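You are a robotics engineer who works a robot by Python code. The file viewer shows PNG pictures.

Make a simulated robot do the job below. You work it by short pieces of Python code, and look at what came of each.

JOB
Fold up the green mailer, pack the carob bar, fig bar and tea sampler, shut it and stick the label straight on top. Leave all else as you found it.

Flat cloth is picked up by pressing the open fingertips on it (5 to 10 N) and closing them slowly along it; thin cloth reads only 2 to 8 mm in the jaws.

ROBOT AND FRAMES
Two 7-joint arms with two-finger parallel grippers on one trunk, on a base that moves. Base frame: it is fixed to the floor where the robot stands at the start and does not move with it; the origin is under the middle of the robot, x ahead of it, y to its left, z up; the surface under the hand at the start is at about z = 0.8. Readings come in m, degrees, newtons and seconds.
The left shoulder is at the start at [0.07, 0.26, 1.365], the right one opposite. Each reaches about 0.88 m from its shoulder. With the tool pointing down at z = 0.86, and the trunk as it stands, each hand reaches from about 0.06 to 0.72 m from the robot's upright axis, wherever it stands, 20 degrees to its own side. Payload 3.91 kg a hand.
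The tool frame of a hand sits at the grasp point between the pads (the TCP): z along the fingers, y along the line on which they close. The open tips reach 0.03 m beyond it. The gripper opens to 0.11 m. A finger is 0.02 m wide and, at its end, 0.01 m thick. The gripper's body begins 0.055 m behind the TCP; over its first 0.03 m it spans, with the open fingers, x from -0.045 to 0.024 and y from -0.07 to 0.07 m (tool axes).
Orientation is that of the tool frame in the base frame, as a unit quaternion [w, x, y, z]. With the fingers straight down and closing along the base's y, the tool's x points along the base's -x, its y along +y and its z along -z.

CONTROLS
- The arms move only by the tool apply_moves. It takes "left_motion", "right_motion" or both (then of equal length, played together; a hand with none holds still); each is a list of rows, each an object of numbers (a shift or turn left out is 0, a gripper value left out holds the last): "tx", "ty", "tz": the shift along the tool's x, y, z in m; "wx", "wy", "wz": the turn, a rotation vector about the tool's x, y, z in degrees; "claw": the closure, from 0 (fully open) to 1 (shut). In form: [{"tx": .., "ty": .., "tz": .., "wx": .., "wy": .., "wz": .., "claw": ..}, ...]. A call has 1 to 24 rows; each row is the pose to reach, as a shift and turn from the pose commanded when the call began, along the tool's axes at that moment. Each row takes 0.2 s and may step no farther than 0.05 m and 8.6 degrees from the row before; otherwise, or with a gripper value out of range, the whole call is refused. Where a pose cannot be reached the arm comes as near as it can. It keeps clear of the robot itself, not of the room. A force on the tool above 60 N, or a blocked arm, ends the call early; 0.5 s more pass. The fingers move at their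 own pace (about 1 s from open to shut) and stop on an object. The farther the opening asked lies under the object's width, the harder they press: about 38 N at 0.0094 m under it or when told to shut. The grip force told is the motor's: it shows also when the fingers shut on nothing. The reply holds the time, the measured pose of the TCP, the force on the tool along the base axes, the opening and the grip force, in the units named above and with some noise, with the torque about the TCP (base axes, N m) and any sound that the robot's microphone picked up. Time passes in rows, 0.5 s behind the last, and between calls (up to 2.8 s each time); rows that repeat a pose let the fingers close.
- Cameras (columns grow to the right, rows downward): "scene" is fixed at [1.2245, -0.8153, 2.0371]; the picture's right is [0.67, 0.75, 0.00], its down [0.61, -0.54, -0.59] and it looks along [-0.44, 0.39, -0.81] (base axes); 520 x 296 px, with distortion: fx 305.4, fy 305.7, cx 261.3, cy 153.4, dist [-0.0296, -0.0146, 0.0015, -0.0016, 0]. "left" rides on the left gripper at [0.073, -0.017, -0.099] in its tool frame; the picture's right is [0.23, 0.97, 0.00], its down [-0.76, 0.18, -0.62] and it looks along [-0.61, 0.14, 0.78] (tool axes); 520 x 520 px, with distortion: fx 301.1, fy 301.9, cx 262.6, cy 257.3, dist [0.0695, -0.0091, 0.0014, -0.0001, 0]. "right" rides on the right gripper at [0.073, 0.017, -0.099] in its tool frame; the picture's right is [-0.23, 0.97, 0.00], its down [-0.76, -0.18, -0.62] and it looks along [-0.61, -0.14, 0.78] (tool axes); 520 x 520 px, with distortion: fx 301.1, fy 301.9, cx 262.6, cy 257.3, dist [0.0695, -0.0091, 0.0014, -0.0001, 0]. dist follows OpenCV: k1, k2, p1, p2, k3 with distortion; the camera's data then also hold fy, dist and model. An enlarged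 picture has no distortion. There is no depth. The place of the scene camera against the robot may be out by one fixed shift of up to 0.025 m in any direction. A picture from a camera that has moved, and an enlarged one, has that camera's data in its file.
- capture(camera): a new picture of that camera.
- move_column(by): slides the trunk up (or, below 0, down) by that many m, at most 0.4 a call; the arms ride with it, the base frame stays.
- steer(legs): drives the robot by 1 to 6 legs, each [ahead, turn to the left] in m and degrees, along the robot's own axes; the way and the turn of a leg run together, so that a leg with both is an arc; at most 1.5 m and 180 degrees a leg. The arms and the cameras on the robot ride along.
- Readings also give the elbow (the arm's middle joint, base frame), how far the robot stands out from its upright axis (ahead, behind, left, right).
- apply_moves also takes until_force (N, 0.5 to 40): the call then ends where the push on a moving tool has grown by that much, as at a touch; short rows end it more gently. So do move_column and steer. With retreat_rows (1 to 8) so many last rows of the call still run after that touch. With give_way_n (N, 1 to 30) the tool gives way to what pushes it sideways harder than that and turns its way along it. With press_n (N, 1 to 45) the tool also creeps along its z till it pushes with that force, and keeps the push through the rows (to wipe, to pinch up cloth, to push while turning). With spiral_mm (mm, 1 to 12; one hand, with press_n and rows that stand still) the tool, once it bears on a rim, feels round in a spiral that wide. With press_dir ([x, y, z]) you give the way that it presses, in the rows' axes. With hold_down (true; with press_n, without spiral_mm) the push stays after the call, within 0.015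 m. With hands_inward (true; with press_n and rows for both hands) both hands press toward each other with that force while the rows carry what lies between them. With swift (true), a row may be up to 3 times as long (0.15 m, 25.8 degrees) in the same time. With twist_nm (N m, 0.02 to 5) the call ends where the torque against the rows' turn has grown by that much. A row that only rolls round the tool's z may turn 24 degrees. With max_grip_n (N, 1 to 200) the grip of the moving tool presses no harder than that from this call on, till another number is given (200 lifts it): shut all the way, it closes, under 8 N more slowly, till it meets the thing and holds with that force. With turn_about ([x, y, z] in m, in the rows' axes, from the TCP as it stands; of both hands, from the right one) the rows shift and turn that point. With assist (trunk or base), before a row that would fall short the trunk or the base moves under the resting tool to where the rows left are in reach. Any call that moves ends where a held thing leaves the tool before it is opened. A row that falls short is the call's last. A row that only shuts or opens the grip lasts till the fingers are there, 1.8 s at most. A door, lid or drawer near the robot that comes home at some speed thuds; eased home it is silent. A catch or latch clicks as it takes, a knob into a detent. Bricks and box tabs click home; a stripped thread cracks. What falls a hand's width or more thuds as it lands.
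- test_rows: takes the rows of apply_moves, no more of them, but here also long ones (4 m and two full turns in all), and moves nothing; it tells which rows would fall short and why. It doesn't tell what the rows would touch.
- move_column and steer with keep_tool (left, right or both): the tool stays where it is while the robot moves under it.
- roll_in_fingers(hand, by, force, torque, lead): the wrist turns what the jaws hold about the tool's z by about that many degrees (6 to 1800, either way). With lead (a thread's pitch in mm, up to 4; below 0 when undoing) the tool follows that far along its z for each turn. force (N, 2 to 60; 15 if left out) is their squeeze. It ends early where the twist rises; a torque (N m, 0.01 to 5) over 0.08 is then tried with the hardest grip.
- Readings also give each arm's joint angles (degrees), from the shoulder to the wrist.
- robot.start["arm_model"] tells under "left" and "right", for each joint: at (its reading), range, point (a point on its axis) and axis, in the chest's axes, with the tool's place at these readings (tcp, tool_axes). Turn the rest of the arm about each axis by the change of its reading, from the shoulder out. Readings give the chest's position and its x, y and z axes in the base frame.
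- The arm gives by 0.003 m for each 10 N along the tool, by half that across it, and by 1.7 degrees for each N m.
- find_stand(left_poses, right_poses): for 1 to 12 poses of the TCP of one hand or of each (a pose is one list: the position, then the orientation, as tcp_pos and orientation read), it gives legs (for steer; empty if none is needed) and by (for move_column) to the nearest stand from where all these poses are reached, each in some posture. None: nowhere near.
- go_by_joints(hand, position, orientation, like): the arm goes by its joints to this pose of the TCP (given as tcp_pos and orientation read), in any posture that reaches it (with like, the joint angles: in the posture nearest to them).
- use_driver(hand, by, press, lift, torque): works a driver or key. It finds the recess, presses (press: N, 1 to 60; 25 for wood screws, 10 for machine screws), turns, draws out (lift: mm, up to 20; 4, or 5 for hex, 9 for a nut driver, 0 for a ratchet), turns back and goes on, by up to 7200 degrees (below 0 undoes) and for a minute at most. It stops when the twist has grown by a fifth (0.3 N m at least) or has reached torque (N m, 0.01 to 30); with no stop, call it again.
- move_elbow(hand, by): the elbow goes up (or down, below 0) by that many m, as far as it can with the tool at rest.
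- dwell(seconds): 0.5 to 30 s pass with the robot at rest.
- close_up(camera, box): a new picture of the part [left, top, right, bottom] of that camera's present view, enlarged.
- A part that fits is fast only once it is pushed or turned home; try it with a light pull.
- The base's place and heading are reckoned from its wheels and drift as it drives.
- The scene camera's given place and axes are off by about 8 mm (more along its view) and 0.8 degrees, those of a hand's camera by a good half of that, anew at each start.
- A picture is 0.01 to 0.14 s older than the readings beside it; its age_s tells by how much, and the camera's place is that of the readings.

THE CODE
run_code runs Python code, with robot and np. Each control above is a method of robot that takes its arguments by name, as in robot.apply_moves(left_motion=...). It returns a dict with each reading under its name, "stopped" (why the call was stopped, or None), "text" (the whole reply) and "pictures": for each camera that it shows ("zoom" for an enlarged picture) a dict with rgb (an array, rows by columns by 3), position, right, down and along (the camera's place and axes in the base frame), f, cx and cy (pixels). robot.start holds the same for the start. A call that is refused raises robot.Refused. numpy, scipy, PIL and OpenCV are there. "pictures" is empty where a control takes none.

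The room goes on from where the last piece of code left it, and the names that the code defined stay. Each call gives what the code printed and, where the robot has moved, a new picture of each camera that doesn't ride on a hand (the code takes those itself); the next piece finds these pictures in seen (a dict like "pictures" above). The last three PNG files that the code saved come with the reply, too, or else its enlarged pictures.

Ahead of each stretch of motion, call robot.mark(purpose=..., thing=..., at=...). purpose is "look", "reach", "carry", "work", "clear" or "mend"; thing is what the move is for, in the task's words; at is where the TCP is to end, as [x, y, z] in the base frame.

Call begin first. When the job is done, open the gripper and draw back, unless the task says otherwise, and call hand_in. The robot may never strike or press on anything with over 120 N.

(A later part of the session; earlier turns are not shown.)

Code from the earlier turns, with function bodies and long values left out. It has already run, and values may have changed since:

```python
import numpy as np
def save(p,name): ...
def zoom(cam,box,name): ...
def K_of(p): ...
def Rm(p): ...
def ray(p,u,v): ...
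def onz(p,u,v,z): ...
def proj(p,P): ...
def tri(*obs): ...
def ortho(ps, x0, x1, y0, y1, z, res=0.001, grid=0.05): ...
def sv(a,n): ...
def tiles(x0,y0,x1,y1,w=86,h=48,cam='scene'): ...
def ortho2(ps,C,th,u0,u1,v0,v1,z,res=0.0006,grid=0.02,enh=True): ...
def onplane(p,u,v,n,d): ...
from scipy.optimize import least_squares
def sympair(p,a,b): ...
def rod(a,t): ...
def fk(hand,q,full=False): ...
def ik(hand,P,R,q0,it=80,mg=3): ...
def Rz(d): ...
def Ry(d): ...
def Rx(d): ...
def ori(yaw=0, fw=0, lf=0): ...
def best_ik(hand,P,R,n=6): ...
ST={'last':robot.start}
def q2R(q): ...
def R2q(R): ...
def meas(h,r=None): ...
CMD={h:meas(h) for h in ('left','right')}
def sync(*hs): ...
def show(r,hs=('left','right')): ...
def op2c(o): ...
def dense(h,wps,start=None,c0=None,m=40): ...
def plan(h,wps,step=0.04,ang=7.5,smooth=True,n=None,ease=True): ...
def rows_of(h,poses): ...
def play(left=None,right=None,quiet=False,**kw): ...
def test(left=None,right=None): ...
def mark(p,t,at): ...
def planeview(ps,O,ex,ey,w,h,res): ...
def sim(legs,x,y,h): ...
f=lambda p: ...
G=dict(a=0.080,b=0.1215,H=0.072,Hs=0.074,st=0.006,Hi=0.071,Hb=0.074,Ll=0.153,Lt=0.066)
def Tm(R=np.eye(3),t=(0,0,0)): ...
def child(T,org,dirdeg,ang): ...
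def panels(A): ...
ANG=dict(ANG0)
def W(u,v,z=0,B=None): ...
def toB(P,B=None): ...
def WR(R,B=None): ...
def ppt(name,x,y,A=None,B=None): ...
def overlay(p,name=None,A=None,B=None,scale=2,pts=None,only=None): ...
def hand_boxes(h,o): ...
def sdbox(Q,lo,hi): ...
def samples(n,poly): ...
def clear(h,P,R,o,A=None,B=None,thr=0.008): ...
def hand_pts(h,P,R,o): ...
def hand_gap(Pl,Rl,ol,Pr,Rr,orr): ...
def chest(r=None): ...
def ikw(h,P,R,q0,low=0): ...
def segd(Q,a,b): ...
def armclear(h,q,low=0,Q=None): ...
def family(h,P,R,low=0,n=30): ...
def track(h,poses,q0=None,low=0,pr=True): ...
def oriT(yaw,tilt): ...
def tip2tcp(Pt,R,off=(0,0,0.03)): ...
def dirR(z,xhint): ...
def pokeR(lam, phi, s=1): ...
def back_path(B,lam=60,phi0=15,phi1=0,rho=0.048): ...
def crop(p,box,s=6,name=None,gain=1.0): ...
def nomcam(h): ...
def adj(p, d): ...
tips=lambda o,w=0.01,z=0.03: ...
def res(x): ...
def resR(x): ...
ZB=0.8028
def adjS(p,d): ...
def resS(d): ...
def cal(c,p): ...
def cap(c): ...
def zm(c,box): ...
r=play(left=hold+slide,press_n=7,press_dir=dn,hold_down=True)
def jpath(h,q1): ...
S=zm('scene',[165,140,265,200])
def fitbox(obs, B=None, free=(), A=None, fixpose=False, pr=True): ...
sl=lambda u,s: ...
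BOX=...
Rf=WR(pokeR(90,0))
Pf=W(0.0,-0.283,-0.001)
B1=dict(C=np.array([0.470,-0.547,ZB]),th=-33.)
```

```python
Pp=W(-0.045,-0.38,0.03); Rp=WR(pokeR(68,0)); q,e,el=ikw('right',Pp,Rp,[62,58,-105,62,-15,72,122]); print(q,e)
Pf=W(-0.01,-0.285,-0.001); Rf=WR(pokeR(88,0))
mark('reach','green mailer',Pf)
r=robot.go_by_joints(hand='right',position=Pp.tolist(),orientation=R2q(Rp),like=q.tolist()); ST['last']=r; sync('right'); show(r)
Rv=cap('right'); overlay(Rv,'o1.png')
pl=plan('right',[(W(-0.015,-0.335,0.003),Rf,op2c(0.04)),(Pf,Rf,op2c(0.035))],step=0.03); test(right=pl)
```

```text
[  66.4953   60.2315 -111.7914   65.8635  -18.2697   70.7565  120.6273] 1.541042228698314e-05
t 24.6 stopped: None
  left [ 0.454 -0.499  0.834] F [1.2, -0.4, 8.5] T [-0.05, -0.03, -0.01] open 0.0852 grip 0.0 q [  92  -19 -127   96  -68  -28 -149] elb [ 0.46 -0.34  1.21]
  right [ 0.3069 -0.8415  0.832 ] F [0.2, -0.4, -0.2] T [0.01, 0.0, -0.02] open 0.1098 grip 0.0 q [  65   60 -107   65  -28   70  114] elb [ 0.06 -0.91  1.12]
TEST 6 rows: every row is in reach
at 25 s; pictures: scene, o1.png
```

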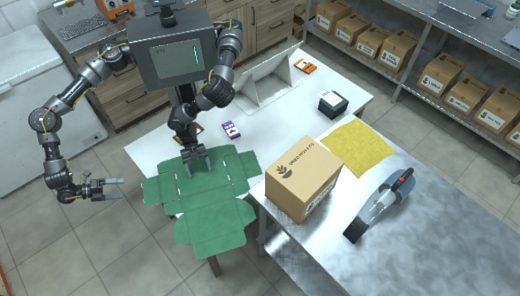

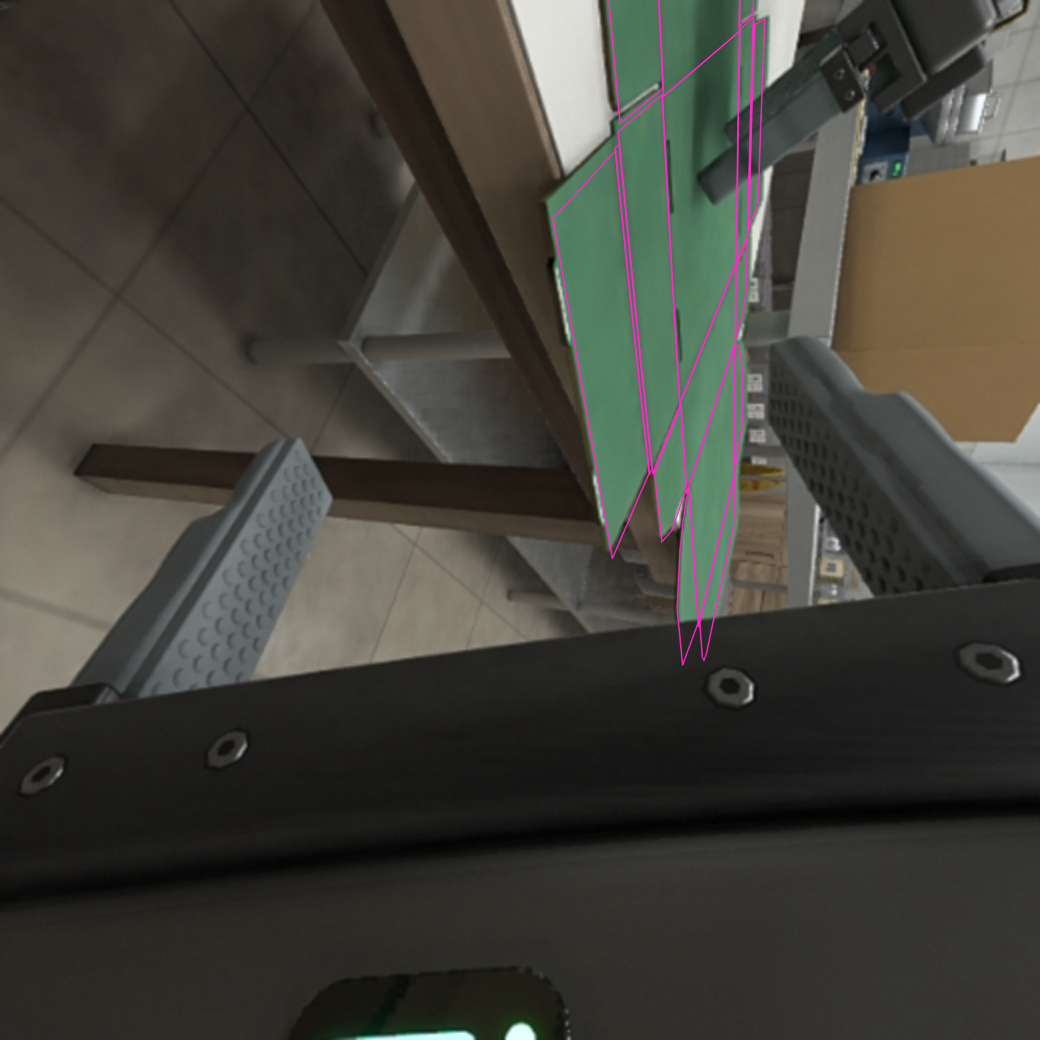

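```python
Pf=W(0.0,-0.281,-0.001); Rf=WR(pokeR(89,0))
pl=plan('right',[(W(-0.01,-0.33,0.002),Rf,op2c(0.04)),(Pf,Rf,op2c(0.03))],step=0.03)
r=play(right=pl)
Rv=cap('right'); overlay(Rv,'o1.png'); RV1=Rv; BV1=dict(BOX)
mark('work','green mailer',Pf)
r=play(right=[(Pf,Rf,1.0)]*2)
```

```text
t 26.6 stopped: None
  right [ 0.3876 -0.7675  0.803 ] F [0.3, -1.0, -0.7] T [-0.01, -0.03, -0.01] open 0.03 grip 0.0 q [ 49  41 -90  44 -19  87 120] elb [ 0.12 -0.84  1.03]
  >> right joints allow a turn about the tool's z of: [80.0, -320.0]
t 27.4 stopped: None
  right [ 0.3874 -0.7676  0.8033] F [-1.1, -0.2, 1.6] T [0.1, 0.01, 0.13] open 0.0016 grip 38.0 q [ 49  41 -90  44 -19  87 120] elb [ 0.12 -0.84  1.02]
  >> right joints allow a turn about the tool's z of: [80.0, -320.0]
at 27 s; pictures: scene, o1.png
```

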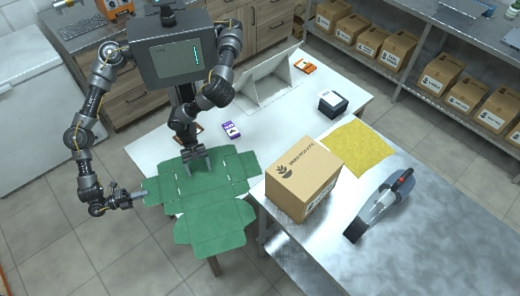

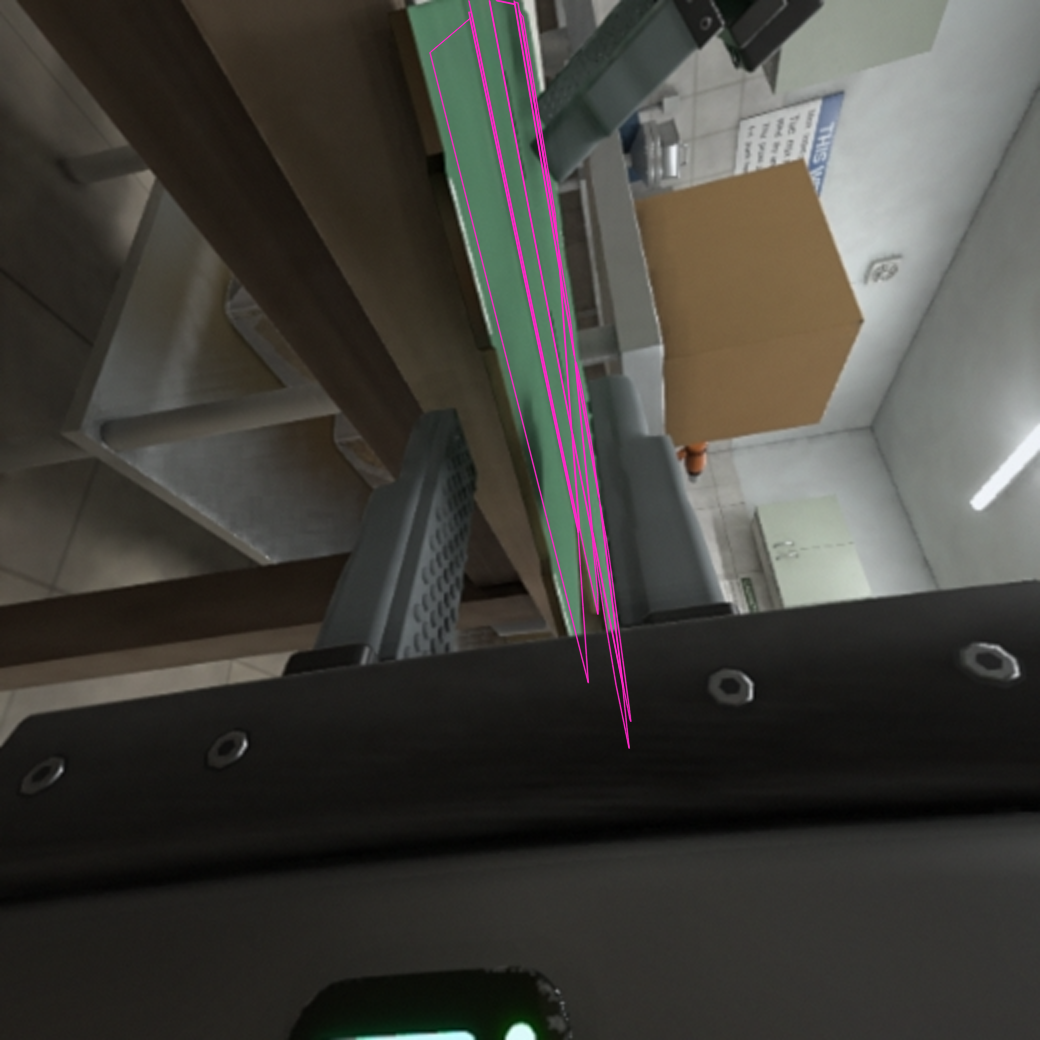

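```python
B1=dict(C=np.array([0.467,-0.548,ZB]),th=-33.)
sync('left'); Pl,Rl=CMD['left']
P,R=CMD['right']; Pb=toB(P); Rb=Rz(-BOX['th'])@R
poses=[]
for t in (0,0,0.08,0.25,0.45,0.65,0.83,0.95,1):
    Bt=dict(C=BOX['C']+(B1['C']-BOX['C'])*t,th=BOX['th']+(B1['th']-BOX['th'])*t)
    poses.append((W(*Pb,B=Bt),WR(Rb,Bt),None))
lp=[(Pl+[0,0,0.004],Rl,None)]*7+[(Pl+[0,0,0.002],Rl,None),(Pl+[0,0,0.0005],Rl,None)]
mark('work','green mailer',poses[-1][0])
test(left=lp,right=poses)
r=play(left=lp,right=poses)
def presshold(h,n=8,rows=4):
    P,R=CMD[h]; return play(**{h:[(P,R,None)]*rows},press_n=n,press_dir=(R.T@np.array([0,0,-1.])).tolist(),hold_down=True)
r=presshold('left',9)
BOX=dict(B1)
S=zm('scene',[150,140,260,205]); overlay(S,'o1.png'); L=cap('left'); overlay(L,'o2.png')
```

```text
TEST 9 rows: every row is in reach
  !! off by right [0.0031 0.0002 0.    ]
t 29.6 stopped: None
  left [ 0.4544 -0.499   0.8342] F [0.0, -0.2, 2.8] T [-0.05, 0.04, -0.09] open 0.0852 grip 0.0 q [  90  -17 -124   95  -70  -30 -151] elb [ 0.47 -0.33  1.21]
  right [ 0.3171 -0.7835  0.8018] F [2.6, 2.2, 3.3] T [0.21, -0.09, -0.15] open 0.0016 grip 38.0 q [ 32  55 -70  63 -18  74 120] elb [ 0.01 -0.87  1.02]
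  >> left joints allow a turn about the tool's z of: [20.0, -330.0] | right joints allow a turn about the tool's z of: [110.0, -360.0]
t 30.5 stopped: None
  left [ 0.4543 -0.4989  0.834 ] F [-1.3, -1.9, 9.5] T [-0.03, -0.05, -0.08] open 0.0852 grip 0.0 q [  90  -18 -124   95  -70  -30 -150] elb [ 0.47 -0.33  1.21]
  >> left joints allow a turn about the tool's z of: [20.0, -330.0]
at 31 s; pictures: scene, o1.png, o2.png
```

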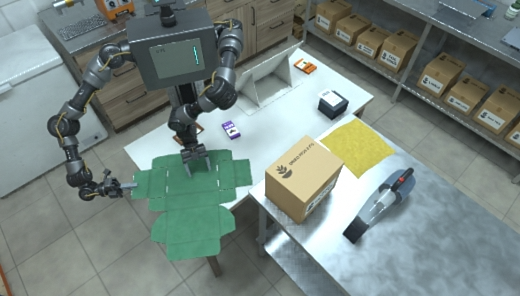

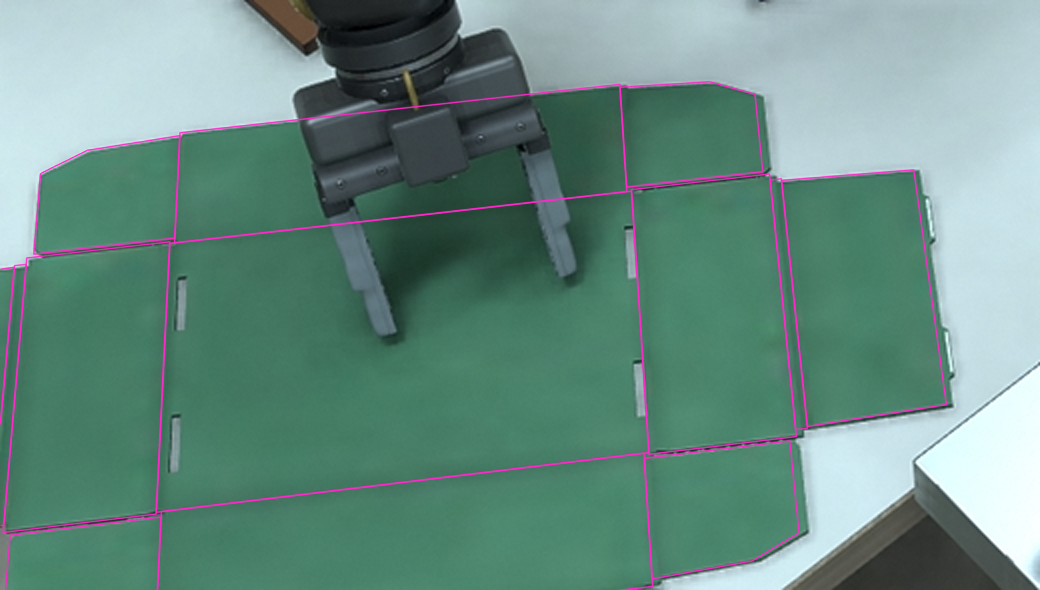

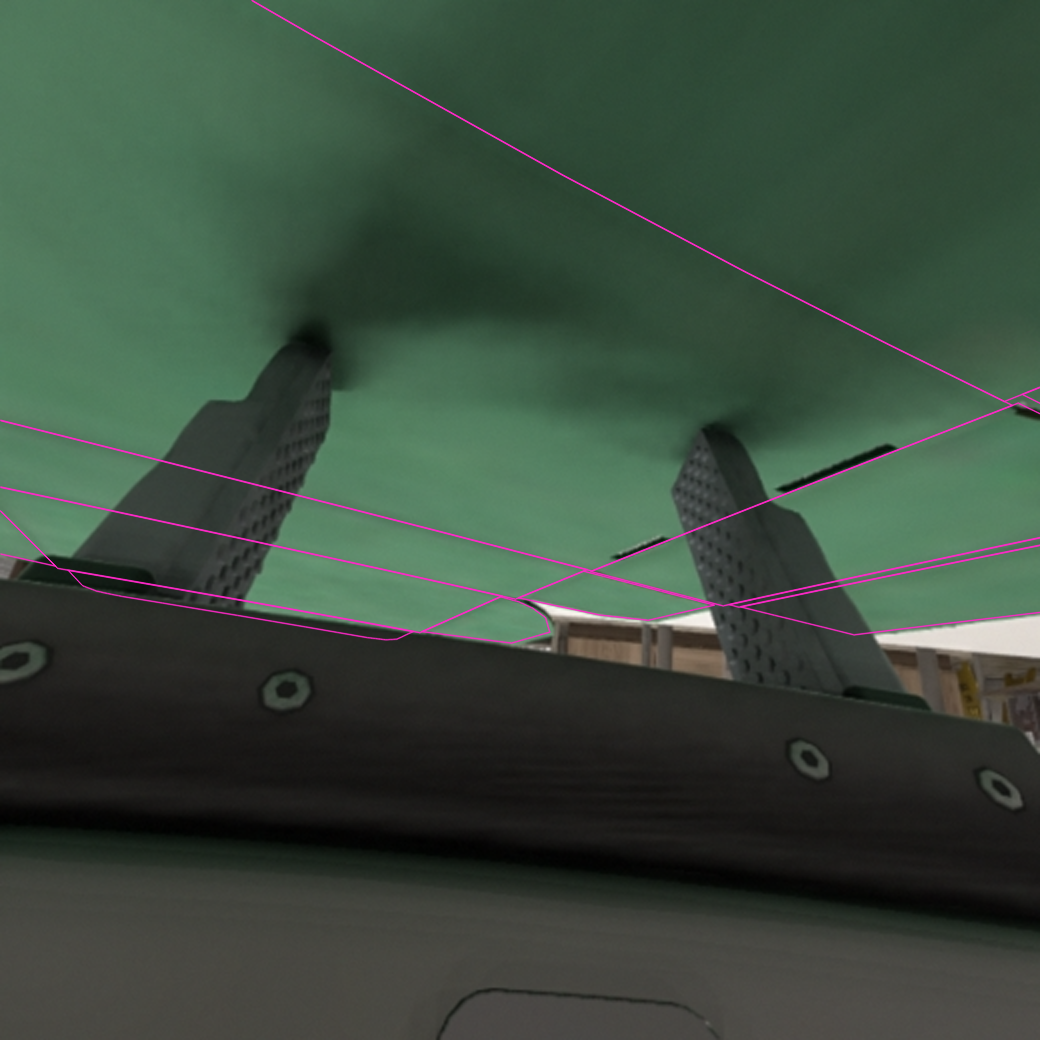

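```python
BOX=dict(C=W(0,0.002,0,B1),th=-33.)
def pokeR(lam,phi,s=1,roll=0):
    l,p=np.radians([lam,phi]); return dirR([np.sin(l)*np.sin(p),s*np.sin(l)*np.cos(p),-np.cos(l)],[-1,0,0])@Rz(s*roll)
def back_pose(th,lam,roll,rho=0.052,vt=None,gap=0.002):
    t=np.radians(th); Rb=pokeR(lam,0,1,roll); n=np.array([-np.sin(t),0,np.cos(t)])
    sup=(np.array([(x,y,0) for x in (-0.01,0.01) for y in (-0.01,0.01)])@Rb.T)@n
    vt=np.interp(th,[0,15,40],[-0.124,-0.120,-0.108]) if vt is None else vt
    tip=np.array([G['a']+rho*np.cos(t),vt,rho*np.sin(t)])-n*(sup.max()+gap)
    return W(*(tip-Rb[:,2]*0.03)),WR(Rb),1.
for lam,roll in ((80,25),(80,35),(76,30)):
    P,R,c=back_pose(0,lam,roll); Pin=P-[0,0,0.02]
    print(lam,roll,toB(Pin),clear('right',Pin,R,0,{},thr=0.006),'ymax',hand_pts('right',Pin,R,0)[:,1].max())
    wps=[(W(0.06,-0.283,0),WR(pokeR(87,0)),op2c(0.03)),(W(0.105,-0.275,-0.004),WR(pokeR(84,0,1,8)),op2c(0.03)),(Pin+WR(np.eye(3))@[0,-0.085,0],R,1.),(Pin,R,1.)]
    pl=plan('right',wps,step=0.03); test(right=pl)
    for th in (0,15,30,45,60,75,90,105,120):
        P,R,c=back_pose(th,lam,roll); print('   ',th,clear('right',P,R,0,dict(B=th,eBR=(96-lam)*np.cos(np.radians(min(th,90)))),thr=0.001))
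```

```text
80 25 [ 0.132  -0.1535 -0.0299] ['f+root/eBR 4', 'cam/iR 2'] ymax -0.7156767264480707
TEST 10 rows: every row is in reach
    0 []
    15 []
    30 ['f+/B 1', 'f+/eBR 1', 'f+root/eBR 0']
    45 ['f+/B 0', 'body/eBR -0', 'f+/eBR 0', 'f+root/eBR 0']
    60 ['f+/B 1', 'body/eBR 1', 'f+/eBR 1', 'body/pR -0', 'body/iR -3']
    75 ['body/iR -0']
    90 ['f-root/eBR -0', 'body/iR -0']
    105 ['f-root/eBR -0', 'body/iR -1']
    120 ['body/iR -3']
80 35 [ 0.132  -0.1535 -0.0305] ['f+root/eBR 5'] ymax -0.714982459591318
TEST 12 rows: every row is in reach
    0 ['wrist/iR -1']
    15 []
    30 ['f+/B 1', 'f+/eBR 1', 'house/iR 1']
    45 ['f+/B 0', 'body/eBR -0', 'f+/eBR 0', 'body/pR -2', 'body/iR -5']
    60 ['body/eBR 1', 'body/pR -0', 'body/iR -2']
    75 ['f-root/eBR 0', 'body/pR 1', 'body/iR -1']
    90 ['f-root/eBR -1', 'body/iR -1']
    105 ['f-root/eBR -0']
    120 ['f-root/eBR 0', 'body/iR -0']
76 30 [ 0.132  -0.1531 -0.028 ] ['f+root/eBR -0'] ymax -0.7155128934278431
TEST 11 rows: every row is in reach
    0 []
    15 ['f+root/eBR 1']
    30 ['f+/B 1', 'f+/eBR 1', 'f+root/eBR 0']
    45 ['f+/B -0', 'body/eBR -0', 'f+/eBR -0', 'f+root/eBR -0', 'body/pR 1', 'body/iR -2']
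    60 ['f+/B 0', 'f-/B 1', 'body/eBR 1', 'f+/eBR 0', 'f-/eBR 1']
    75 ['f-root/eBR 1']
    90 ['f-root/eBR -1']
    105 ['f-root/eBR 1']
    120 []
at 31 s; pictures: scene
```

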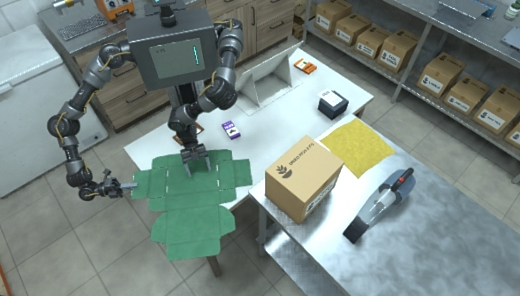

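```python
P,R,c=back_pose(0,80,28); Pin=P-[0,0,0.02]
mark('reach','green mailer',Pin)
P0,R0c=CMD['right']
r=play(right=[(P0,R0c,op2c(0.026))],quiet=True)
wps=[(W(0.06,-0.283,0),WR(pokeR(88,0)),op2c(0.026)),(W(0.105,-0.275,-0.003),WR(pokeR(85,0,1,8)),op2c(0.026)),(Pin+WR(np.eye(3))@[0,-0.082,0],R,1.),(Pin,R,1.)]
pl=plan('right',wps,step=0.03)
for P,R,c in pl: print(toB(P),clear('right',P,R,0.11*(1-c),{},thr=0.003))
r=play(right=pl,until_force=6)
Rv=cap('right'); overlay(Rv,'o1.png'); S=zm('scene',[120,150,230,240]); overlay(S,'o2.png')
```

```text
[ 0.0164 -0.2842 -0.0004] []
[ 0.0434 -0.2842 -0.    ] []
[ 0.0708 -0.282  -0.0002] []
[ 0.0989 -0.2777 -0.0021] []
[ 0.1141 -0.2676 -0.0076] []
[ 0.123  -0.2554 -0.0196] []
[ 0.1295 -0.2412 -0.0291] []
[ 0.1353 -0.2235 -0.0301] []
[ 0.1362 -0.1981 -0.0301] []
[ 0.1337 -0.167  -0.0301] []
[ 0.132  -0.1535 -0.0301] []
  !! off by right [-0.0491 -0.0723  0.0032]
t 38.1 stopped: None
  right [ 0.4461 -0.8193  0.7759] F [0.1, 0.0, 0.7] T [-0.04, -0.02, -0.04] open 0.0001 grip 29.2 q [ 50  28 -91  12  -2  92 164] elb [ 0.19 -0.78  1.  ]
  >> right hand out of reach, approached as far as the arm can: row 8 (row 8: the arm is stretched; short by 0.018 m and 2.0 degrees) | right joints allow a turn about the tool's z of: [10.0, -340.0]
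at 38 s; pictures: scene, o1.png, o2.png
```

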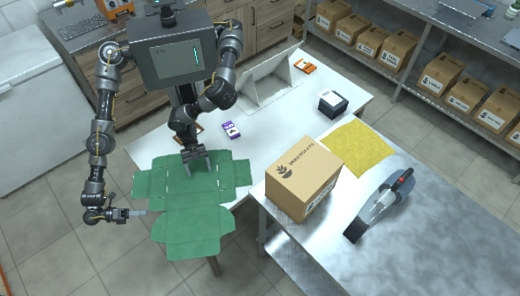

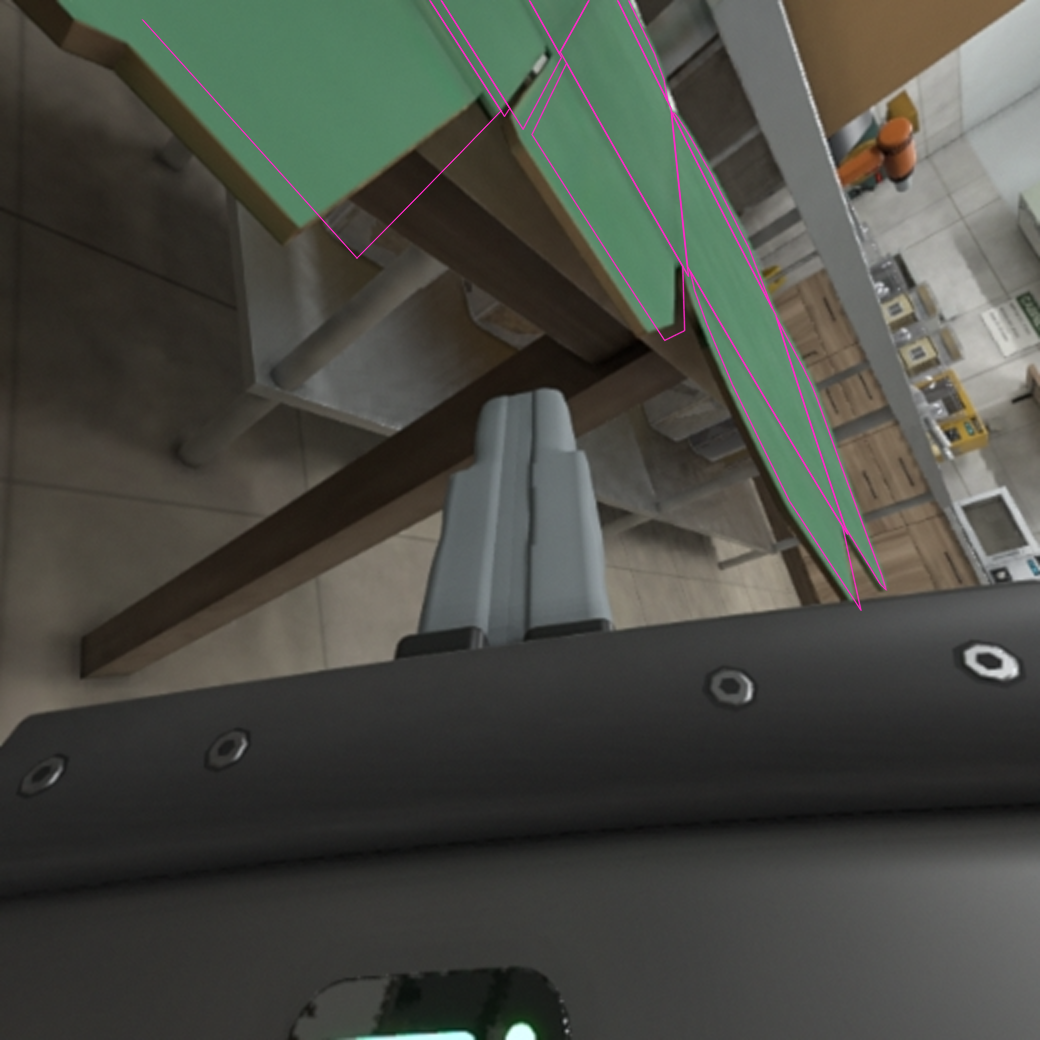

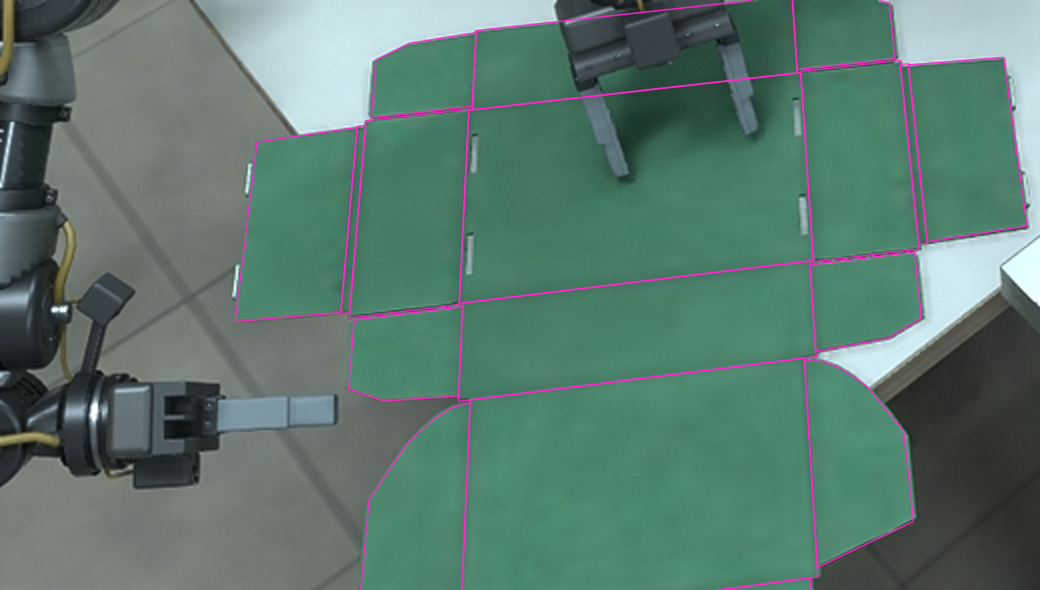

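```python
sync('right'); print(toB(CMD['right'][0]), Rz(-BOX['th'])@CMD['right'][1])
RV2=Rv; BV2=dict(BOX)
def bpose(th,rho=0.050):
    return back_pose(th,np.interp(th,[0,35,60,85],[79,72,72,76]),np.interp(th,[0,10,40],[24,22,0]),rho)
P,R,c=bpose(0); Pin=P-[0,0,0.018]
pl=plan('right',[(Pin+WR(np.eye(3))@[-0.001,-0.04,0],R,1.),(Pin,R,1.)],step=0.02)
for P,R,c in pl: print(toB(P),clear('right',P,R,0,{},thr=0.003))
arc=[bpose(th) for th in (0,4,9,15,22,30,38,46,54,62,70,78,86,94,102,110,116,120)]
t=test(right=pl+arc)
for th,(P,R,c) in zip((0,4,9,15,22,30,38,46,54,62,70,78,86,94,102,110,116,120),arc): print(th,clear('right',P,R,0,dict(B=th,eBR=22*np.cos(np.radians(min(th,90)))),thr=0.0),clear('left',*meas('left'),0.085,dict(B=th),thr=-0.001))
```

```text
[ 0.1302 -0.2409 -0.0269] [[-0.9022  0.4313  0.0002]
 [ 0.0727  0.1515  0.9858]
 [ 0.4251  0.8894 -0.1681]]
[ 0.1297 -0.2304 -0.027 ] []
[ 0.1292 -0.2129 -0.0272] []
[ 0.129  -0.1954 -0.0272] []
[ 0.1292 -0.1779 -0.0272] []
[ 0.1297 -0.1604 -0.0272] ['f+root/eBR 2']
[ 0.13   -0.1534 -0.0272] ['f+root/eBR 1']
TEST 24 rows: every row is in reach
0 [] []
4 [] []
9 [] []
15 [] []
22 [] []
30 ['f+/B -0', 'f+/eBR -0', 'f+root/eBR -2'] []
38 ['f+/B -1', 'body/eBR -1', 'f+/eBR -1', 'f+root/eBR -3'] []
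46 ['f+/B -1', 'body/eBR -1', 'f+/eBR -1', 'f+root/eBR -3'] []
54 ['f+/B -0', 'body/eBR -0', 'f+/eBR -0', 'f+root/eBR -2'] []
62 ['f+/B -0', 'f+root/eBR -2'] []
70 ['f+root/eBR -0', 'body/wR -2'] []
78 ['body/wR -1'] []
86 [] []
94 [] []
102 [] []
110 [] []
116 [] []
120 [] []
at 38 s; pictures: scene
```

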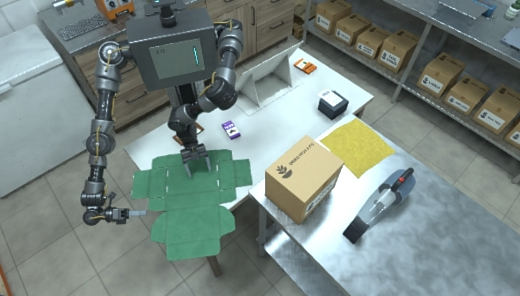

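```python
r=play(right=pl)
mark('work','green mailer',arc[7][0])
mid=((Pin+arc[0][0])/2,arc[0][1],1.)
r=play(right=[mid]+arc[:8])
Rv=cap('right'); A=dict(ANG,B=46); overlay(Rv,'o1.png',A=A); S=zm('scene',[120,130,270,250]); overlay(S,'o2.png',A=A); L=cap('left'); overlay(L,'o3.png',A=A)
```

```text
t 40.4 stopped: None
  right [ 0.4932 -0.7453  0.7751] F [0.6, -0.1, 0.2] T [-0.02, 0.0, 0.0] open 0.0001 grip 29.6 q [ 51  31 -85  36 -19  70 150] elb [ 0.18 -0.81  1.01]
  >> right joints allow a turn about the tool's z of: [40.0, -360.0]
  !! off by right [ 0.0005 -0.0058  0.0003]
t 42.7 stopped: None
  right [ 0.5    -0.7353  0.8374] F [3.5, -12.2, -3.7] T [-0.05, -0.01, -0.24] open 0.0001 grip 29.9 q [ 59  43 -90  64 -15  49 137] elb [ 0.14 -0.86  1.07]
  >> right joints allow a turn about the tool's z of: [90.0, -360.0]
at 43 s; pictures: scene, o1.png, o2.png, o3.png
```

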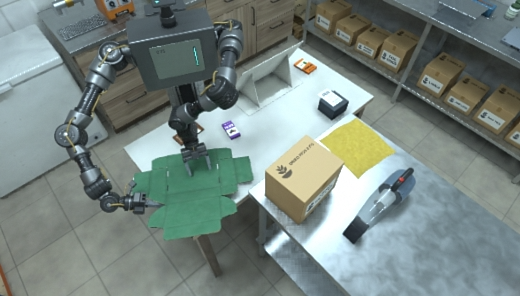

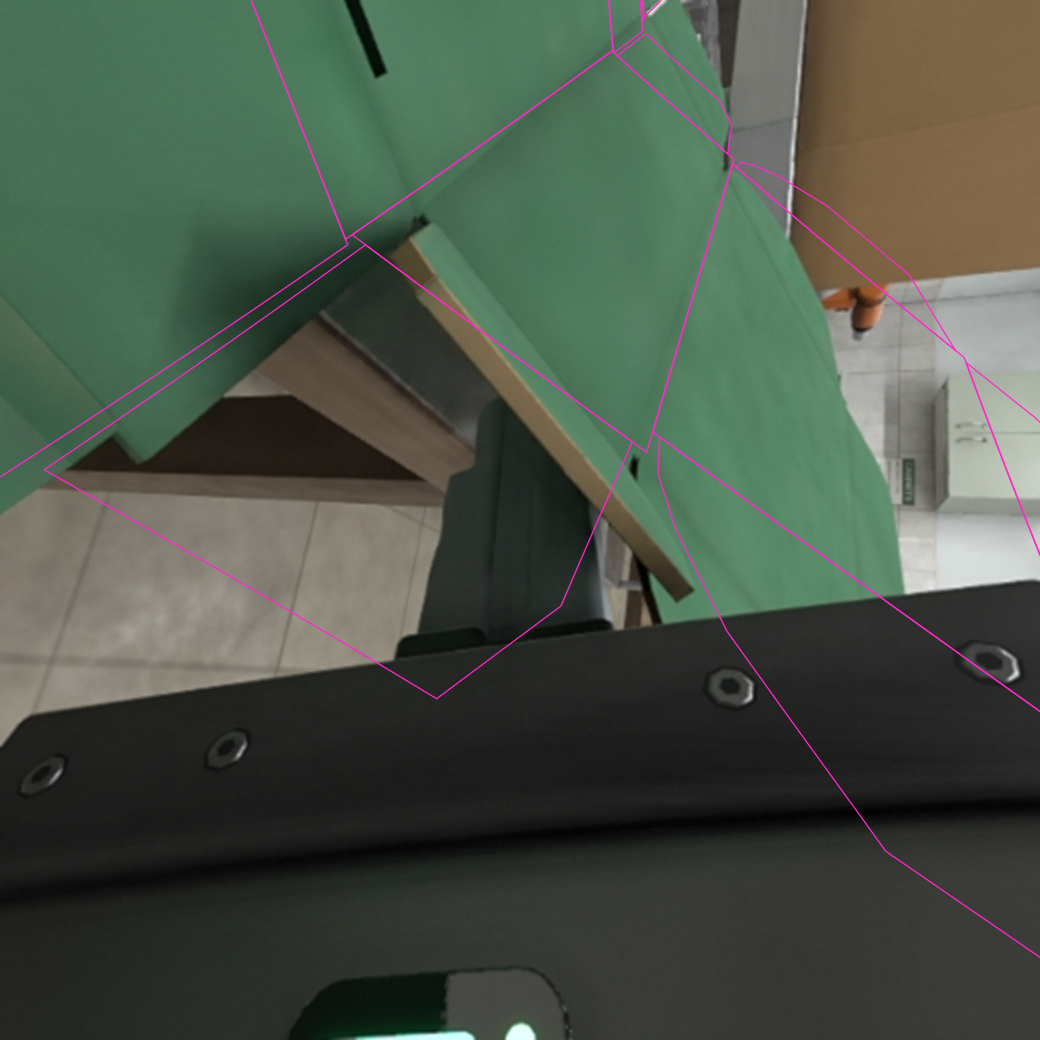

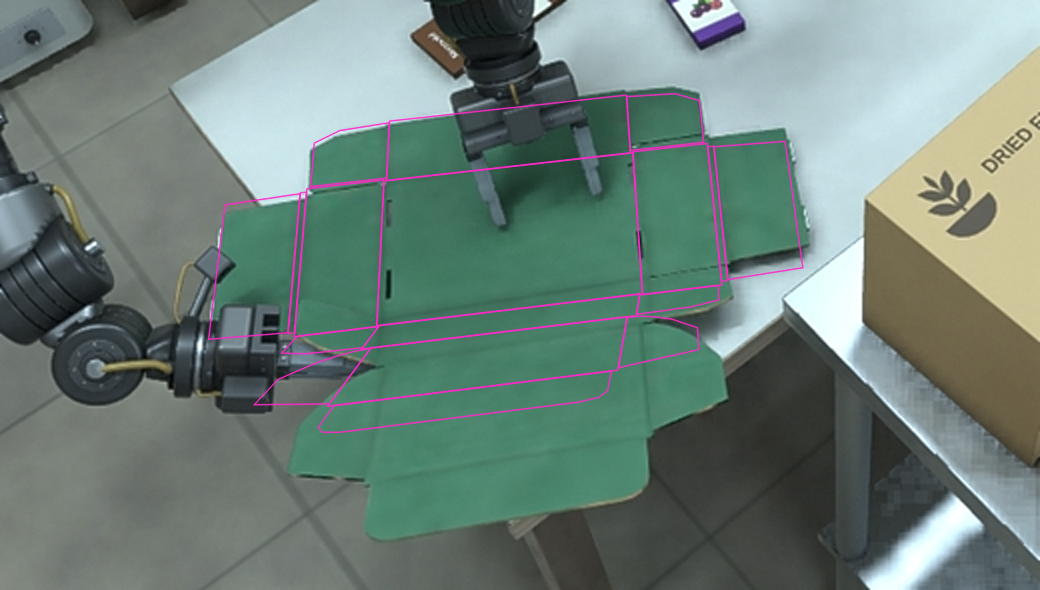

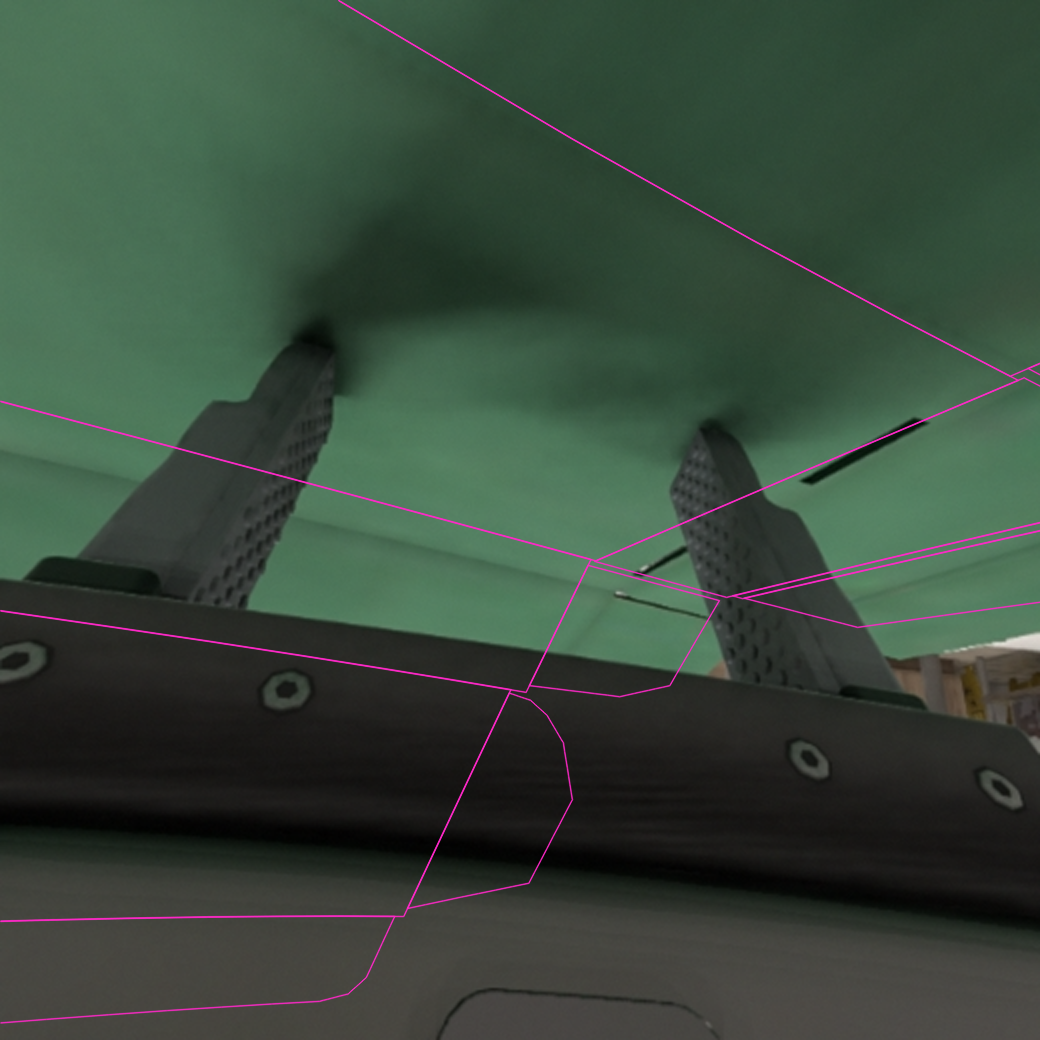

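```python
show(ST['last'])
S=zm('scene',[135,150,255,245]); sv(crop(S,(0,0,520,295),2,gain=1.3),'o1.png')
S2=zm('scene',[135,180,190,215]); sv(crop(S2,(0,0,520,295),2,gain=1.3),'o2.png')
sv(crop(Rv,(0,0,520,340),2,gain=1.3),'o3.png')
```

```text
t 42.7 stopped: None
  left [ 0.4551 -0.4976  0.8397] F [-2.8, 9.4, 12.0] T [-0.25, 0.18, -0.19] open 0.0842 grip 0.1 q [  91  -17 -123   97  -71  -30 -150] elb [ 0.47 -0.33  1.21]
  right [ 0.5    -0.7353  0.8374] F [3.5, -12.2, -3.7] T [-0.05, -0.01, -0.24] open 0.0001 grip 29.9 q [ 59  43 -90  64 -15  49 137] elb [ 0.14 -0.86  1.07]
  >> right joints allow a turn about the tool's z of: [90.0, -360.0]
at 43 s; pictures: o1.png, o2.png, o3.png
```

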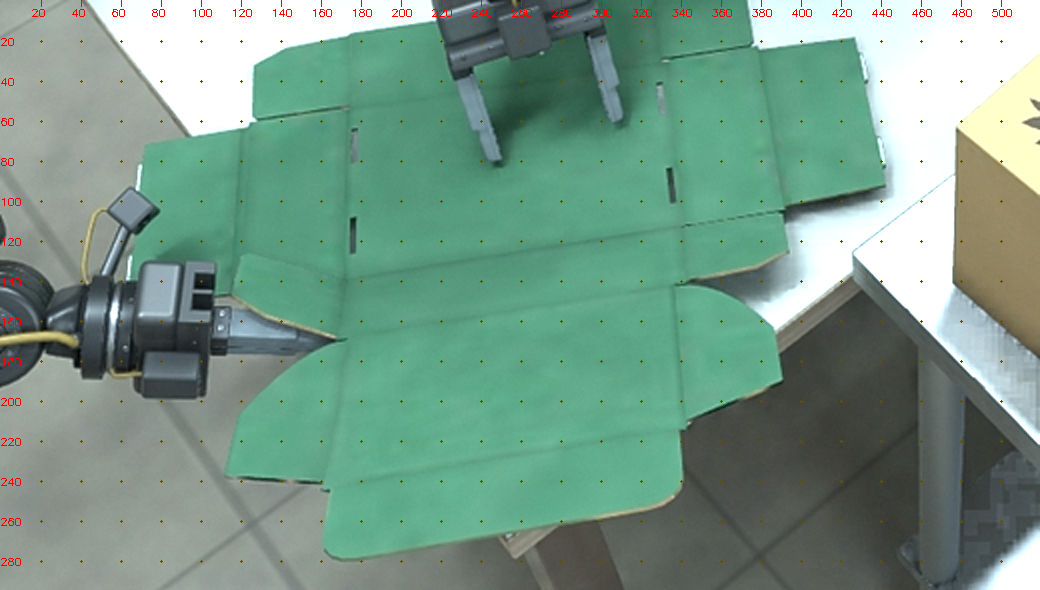

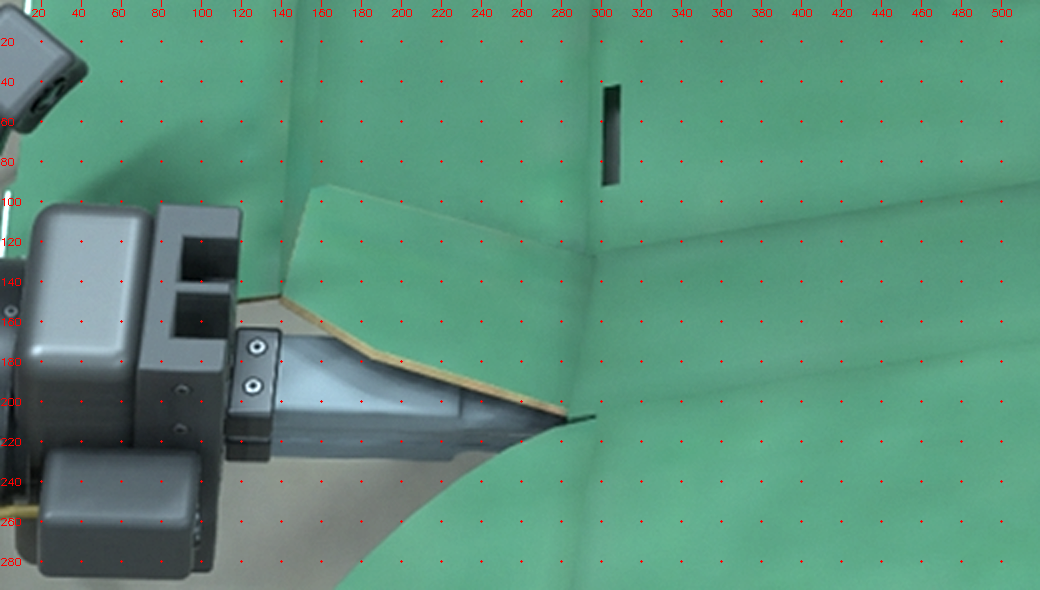

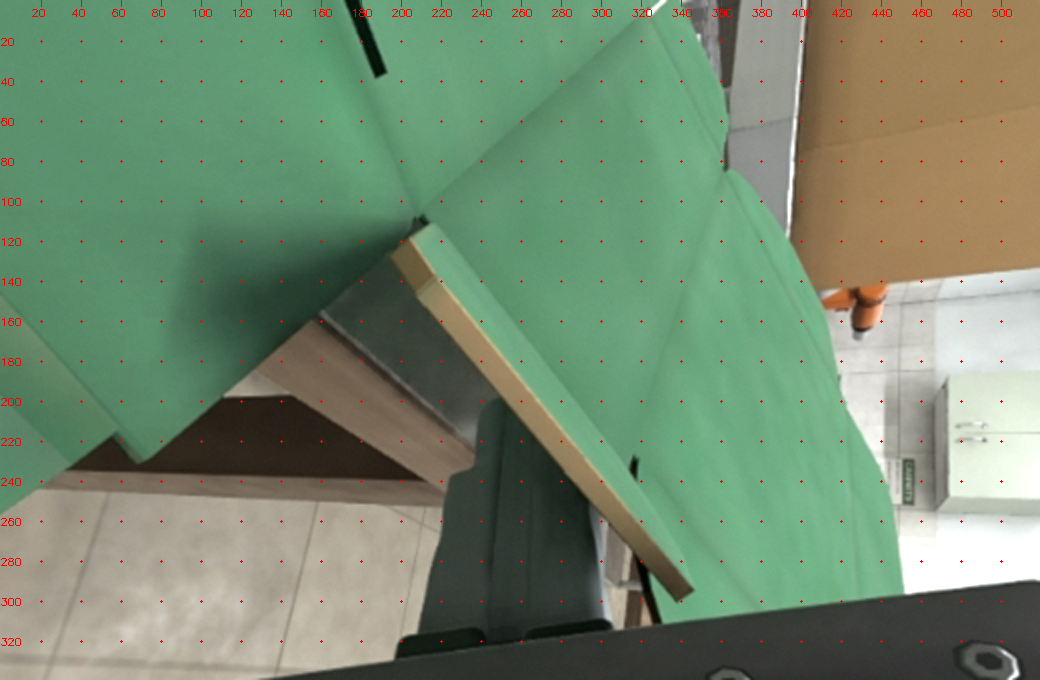

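```python
def RB(B): return Rz(B['th'])@Ry(-B.get('pitch',0))@Rx(B.get('roll',0))
def W(u,v,z=0,B=None):
    B=B or BOX; return B['C']+RB(B)@np.array([u,v,z],float)
def toB(P,B=None):
    B=B or BOX; return (np.array(P)-B['C'])@RB(B)
def fit6(obs,B=None,free=(),A=None,pose=(0,1,2,3,4,5),pr=True):
    B=B or BOX; A=dict(A if A is not None else ANG); b0=np.r_[B['C'],B['th'],B.get('pitch',0),B.get('roll',0)]; pose=list(pose); n=len(pose)
    def un(x):
        b=b0.copy(); b[pose]=x[:n]; Ax=dict(A); Ax.update({k:float(x[n+i]) for i,k in enumerate(free)}); return dict(C=b[:3],th=b[3],pitch=b[4],roll=b[5]),Ax
    x0=np.r_[b0[pose],[A[k] for k in free]]; sc=np.r_[np.array([.01,.01,.01,3,3,3])[pose],[10]*len(free)]
    def f(x):
        Bx,Ax=un(x); return np.r_[np.ravel([proj(p,ppt(nm,*xy,A=Ax,B=Bx))[0]-uv for p,nm,xy,uv in obs]),0.05*(x-x0)/sc]
    s=least_squares(f,x0,x_scale=sc); Bx,Ax=un(s.x)
    if pr: print('box',Bx['C'],'th %.1f pitch %.1f roll %.1f'%(Bx['th'],Bx['pitch'],Bx['roll']),{k:round(Ax[k],1) for k in free},'res',np.round(s.fun[:2*len(obs)],1))
    return Bx,Ax
ob=[(S,'base',sl(u,s),uv) for (u,s),uv in zip([(u,s) for s in (-1,1) for u in (-0.058,-0.026,0.026,0.058)],[(176.5,63),(176.5,81),(176,107.5),(175.5,126),(329,40),(330.5,57),(334,82.5),(336,100)])]
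ob+=[(S,'lid',(0.153,-0.111),(161,244)),(S,'lid',(0.153,0.111),(342,213.5)),(S,'B',(0.074,-0.119),(166,168)),(S,'B',(0.072,0.119),(343,140)),(S,'eBL',(0.073,-0.055),(394,126)),(S,'eBR',(0.073,0.055),(116,147)),(S,'F',(0.072,0.119),(173.5,17.5)),
(Rv,'base',sl(0.058,-1),(189.5,36.5)),(Rv,'sR',(0.074,0.081),(72,229)),(Rv,'eBR',(0.073,0.055),(346,294)),(Rv,'base',(0.08,-0.12),(209,108)),(Rv,'B',(0.074,-0.119),(317,236)),
(L,'base',sl(-0.058,1),(460,210)),(L,'base',sl(-0.026,1),(404,241)),(L,'base',sl(0.058,1),(319,287))]
Bx,Ax=fit6(ob,free=('B','lid','eBR','F','sR'),A=dict(ANG,B=25,eBR=35))
print('tip',toB(meas('right')[0]+meas('right')[1][:,2]*0.03,Bx))
```

```text
box [ 0.4683 -0.5403  0.8092] th -31.1 pitch 4.4 roll 0.2 {'B': 24.4, 'lid': -3.3, 'eBR': 29.6, 'F': 1.5, 'sR': -0.6} res [ 1.4  0.1  0.9 -1.2  0.6  0.4  0.5 -0.2  0.8  1.3  0.9  0.4  0.2  2.  -0.1  1.9 -2.9  0.1 -3.3  1.4  0.7  0.3 -2.5  0.7 -2.5  0.3 -0.6 -1.2  3.8
 -1.5 -1.   0.9  0.1  1.9  0.2  0.6  1.3  0.9  0.8  1.2  5.9 -0.   2.7 -0.9 -0.4 -1.4]
tip [ 0.1306 -0.122   0.0092]
at 43 s; pictures: none, as the robot has not moved
```

```python
def hingeM(h,Bx,u=0.08,r=None):
    r=r or ST['last']; F=-np.array(r[h+'_contact_force']); T=-np.array(r[h+'_torque']); P=np.array(r[h+'_tcp_pos'])
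    return -(T+np.cross(P-W(u,0,0,Bx),F))@RB(Bx)[:,1], F@RB(Bx)
print(hingeM('right',Bx))
sync('right'); P,R=CMD['right']
mark('mend','green mailer',meas('left')[0])
r=play(right=[(P+Rz(-32)@np.array([0.003,-0.003,0]),R,None)]); show(r); print(hingeM('right',Bx))
sync('left'); r=presshold('left',24,5); show(r); print(hingeM('right',BOX))
Rv=cap('right'); L=cap('left'); S=zm('scene',[135,150,255,245])
A=dict(ANG,B=42,eBR=30); Bg=dict(C=np.array([0.468,-0.543,ZB]),th=-32.)
overlay(Rv,'o1.png',A=A,B=Bg); overlay(S,'o2.png',A=A,B=Bg); overlay(L,'o3.png',A=A,B=Bg)
```

```text
(np.float64(0.3513077590656145), array([-8.9874,  8.6526,  4.3748]))
  !! off by right [-0.0002  0.0044 -0.0021]
t 43.3 stopped: None
  right [ 0.5008 -0.735   0.8353] F [0.9, -5.5, -2.9] T [-0.05, 0.06, -0.07] open 0.0001 grip 29.5 q [ 59  43 -90  63 -16  50 137] elb [ 0.15 -0.86  1.07]
  >> right joints allow a turn about the tool's z of: [90.0, -360.0]
t 43.3 stopped: None
  left [ 0.4548 -0.498   0.8402] F [-0.6, 6.0, 9.2] T [-0.22, 0.13, -0.09] open 0.0844 grip 0.0 q [  91  -17 -123   96  -71  -29 -150] elb [ 0.47 -0.33  1.21]
  right [ 0.5008 -0.735   0.8353] F [0.9, -5.5, -2.9] T [-0.05, 0.06, -0.07] open 0.0001 grip 29.5 q [ 59  43 -90  63 -16  50 137] elb [ 0.15 -0.86  1.07]
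  >> right joints allow a turn about the tool's z of: [90.0, -360.0]
(np.float64(0.23954752405036026), array([-3.3778,  4.2558,  3.1542]))
t 44.6 stopped: None
  left [ 0.4542 -0.4986  0.8379] F [-1.2, 7.2, 23.0] T [-0.42, 0.1, -0.16] open 0.084 grip 0.0 q [  90  -17 -124   96  -70  -30 -150] elb [ 0.48 -0.32  1.21]
  >> left joints allow a turn about the tool's z of: [20.0, -330.0]
t 44.6 stopped: None
  left [ 0.4542 -0.4986  0.8379] F [-1.2, 7.2, 23.0] T [-0.42, 0.1, -0.16] open 0.084 grip 0.0 q [  90  -17 -124   96  -70  -30 -150] elb [ 0.48 -0.32  1.21]
  right [ 0.5    -0.7347  0.8353] F [1.1, -4.0, -8.0] T [-0.21, -0.03, -0.04] open 0.0001 grip 29.8 q [ 59  42 -90  62 -16  50 137] elb [ 0.15 -0.86  1.07]
  >> left joints allow a turn about the tool's z of: [20.0, -330.0]
(np.float64(0.3561331256005205), array([-3.1011,  2.7556,  8.    ]))
at 45 s; pictures: scene, o1.png, o2.png, o3.png
```

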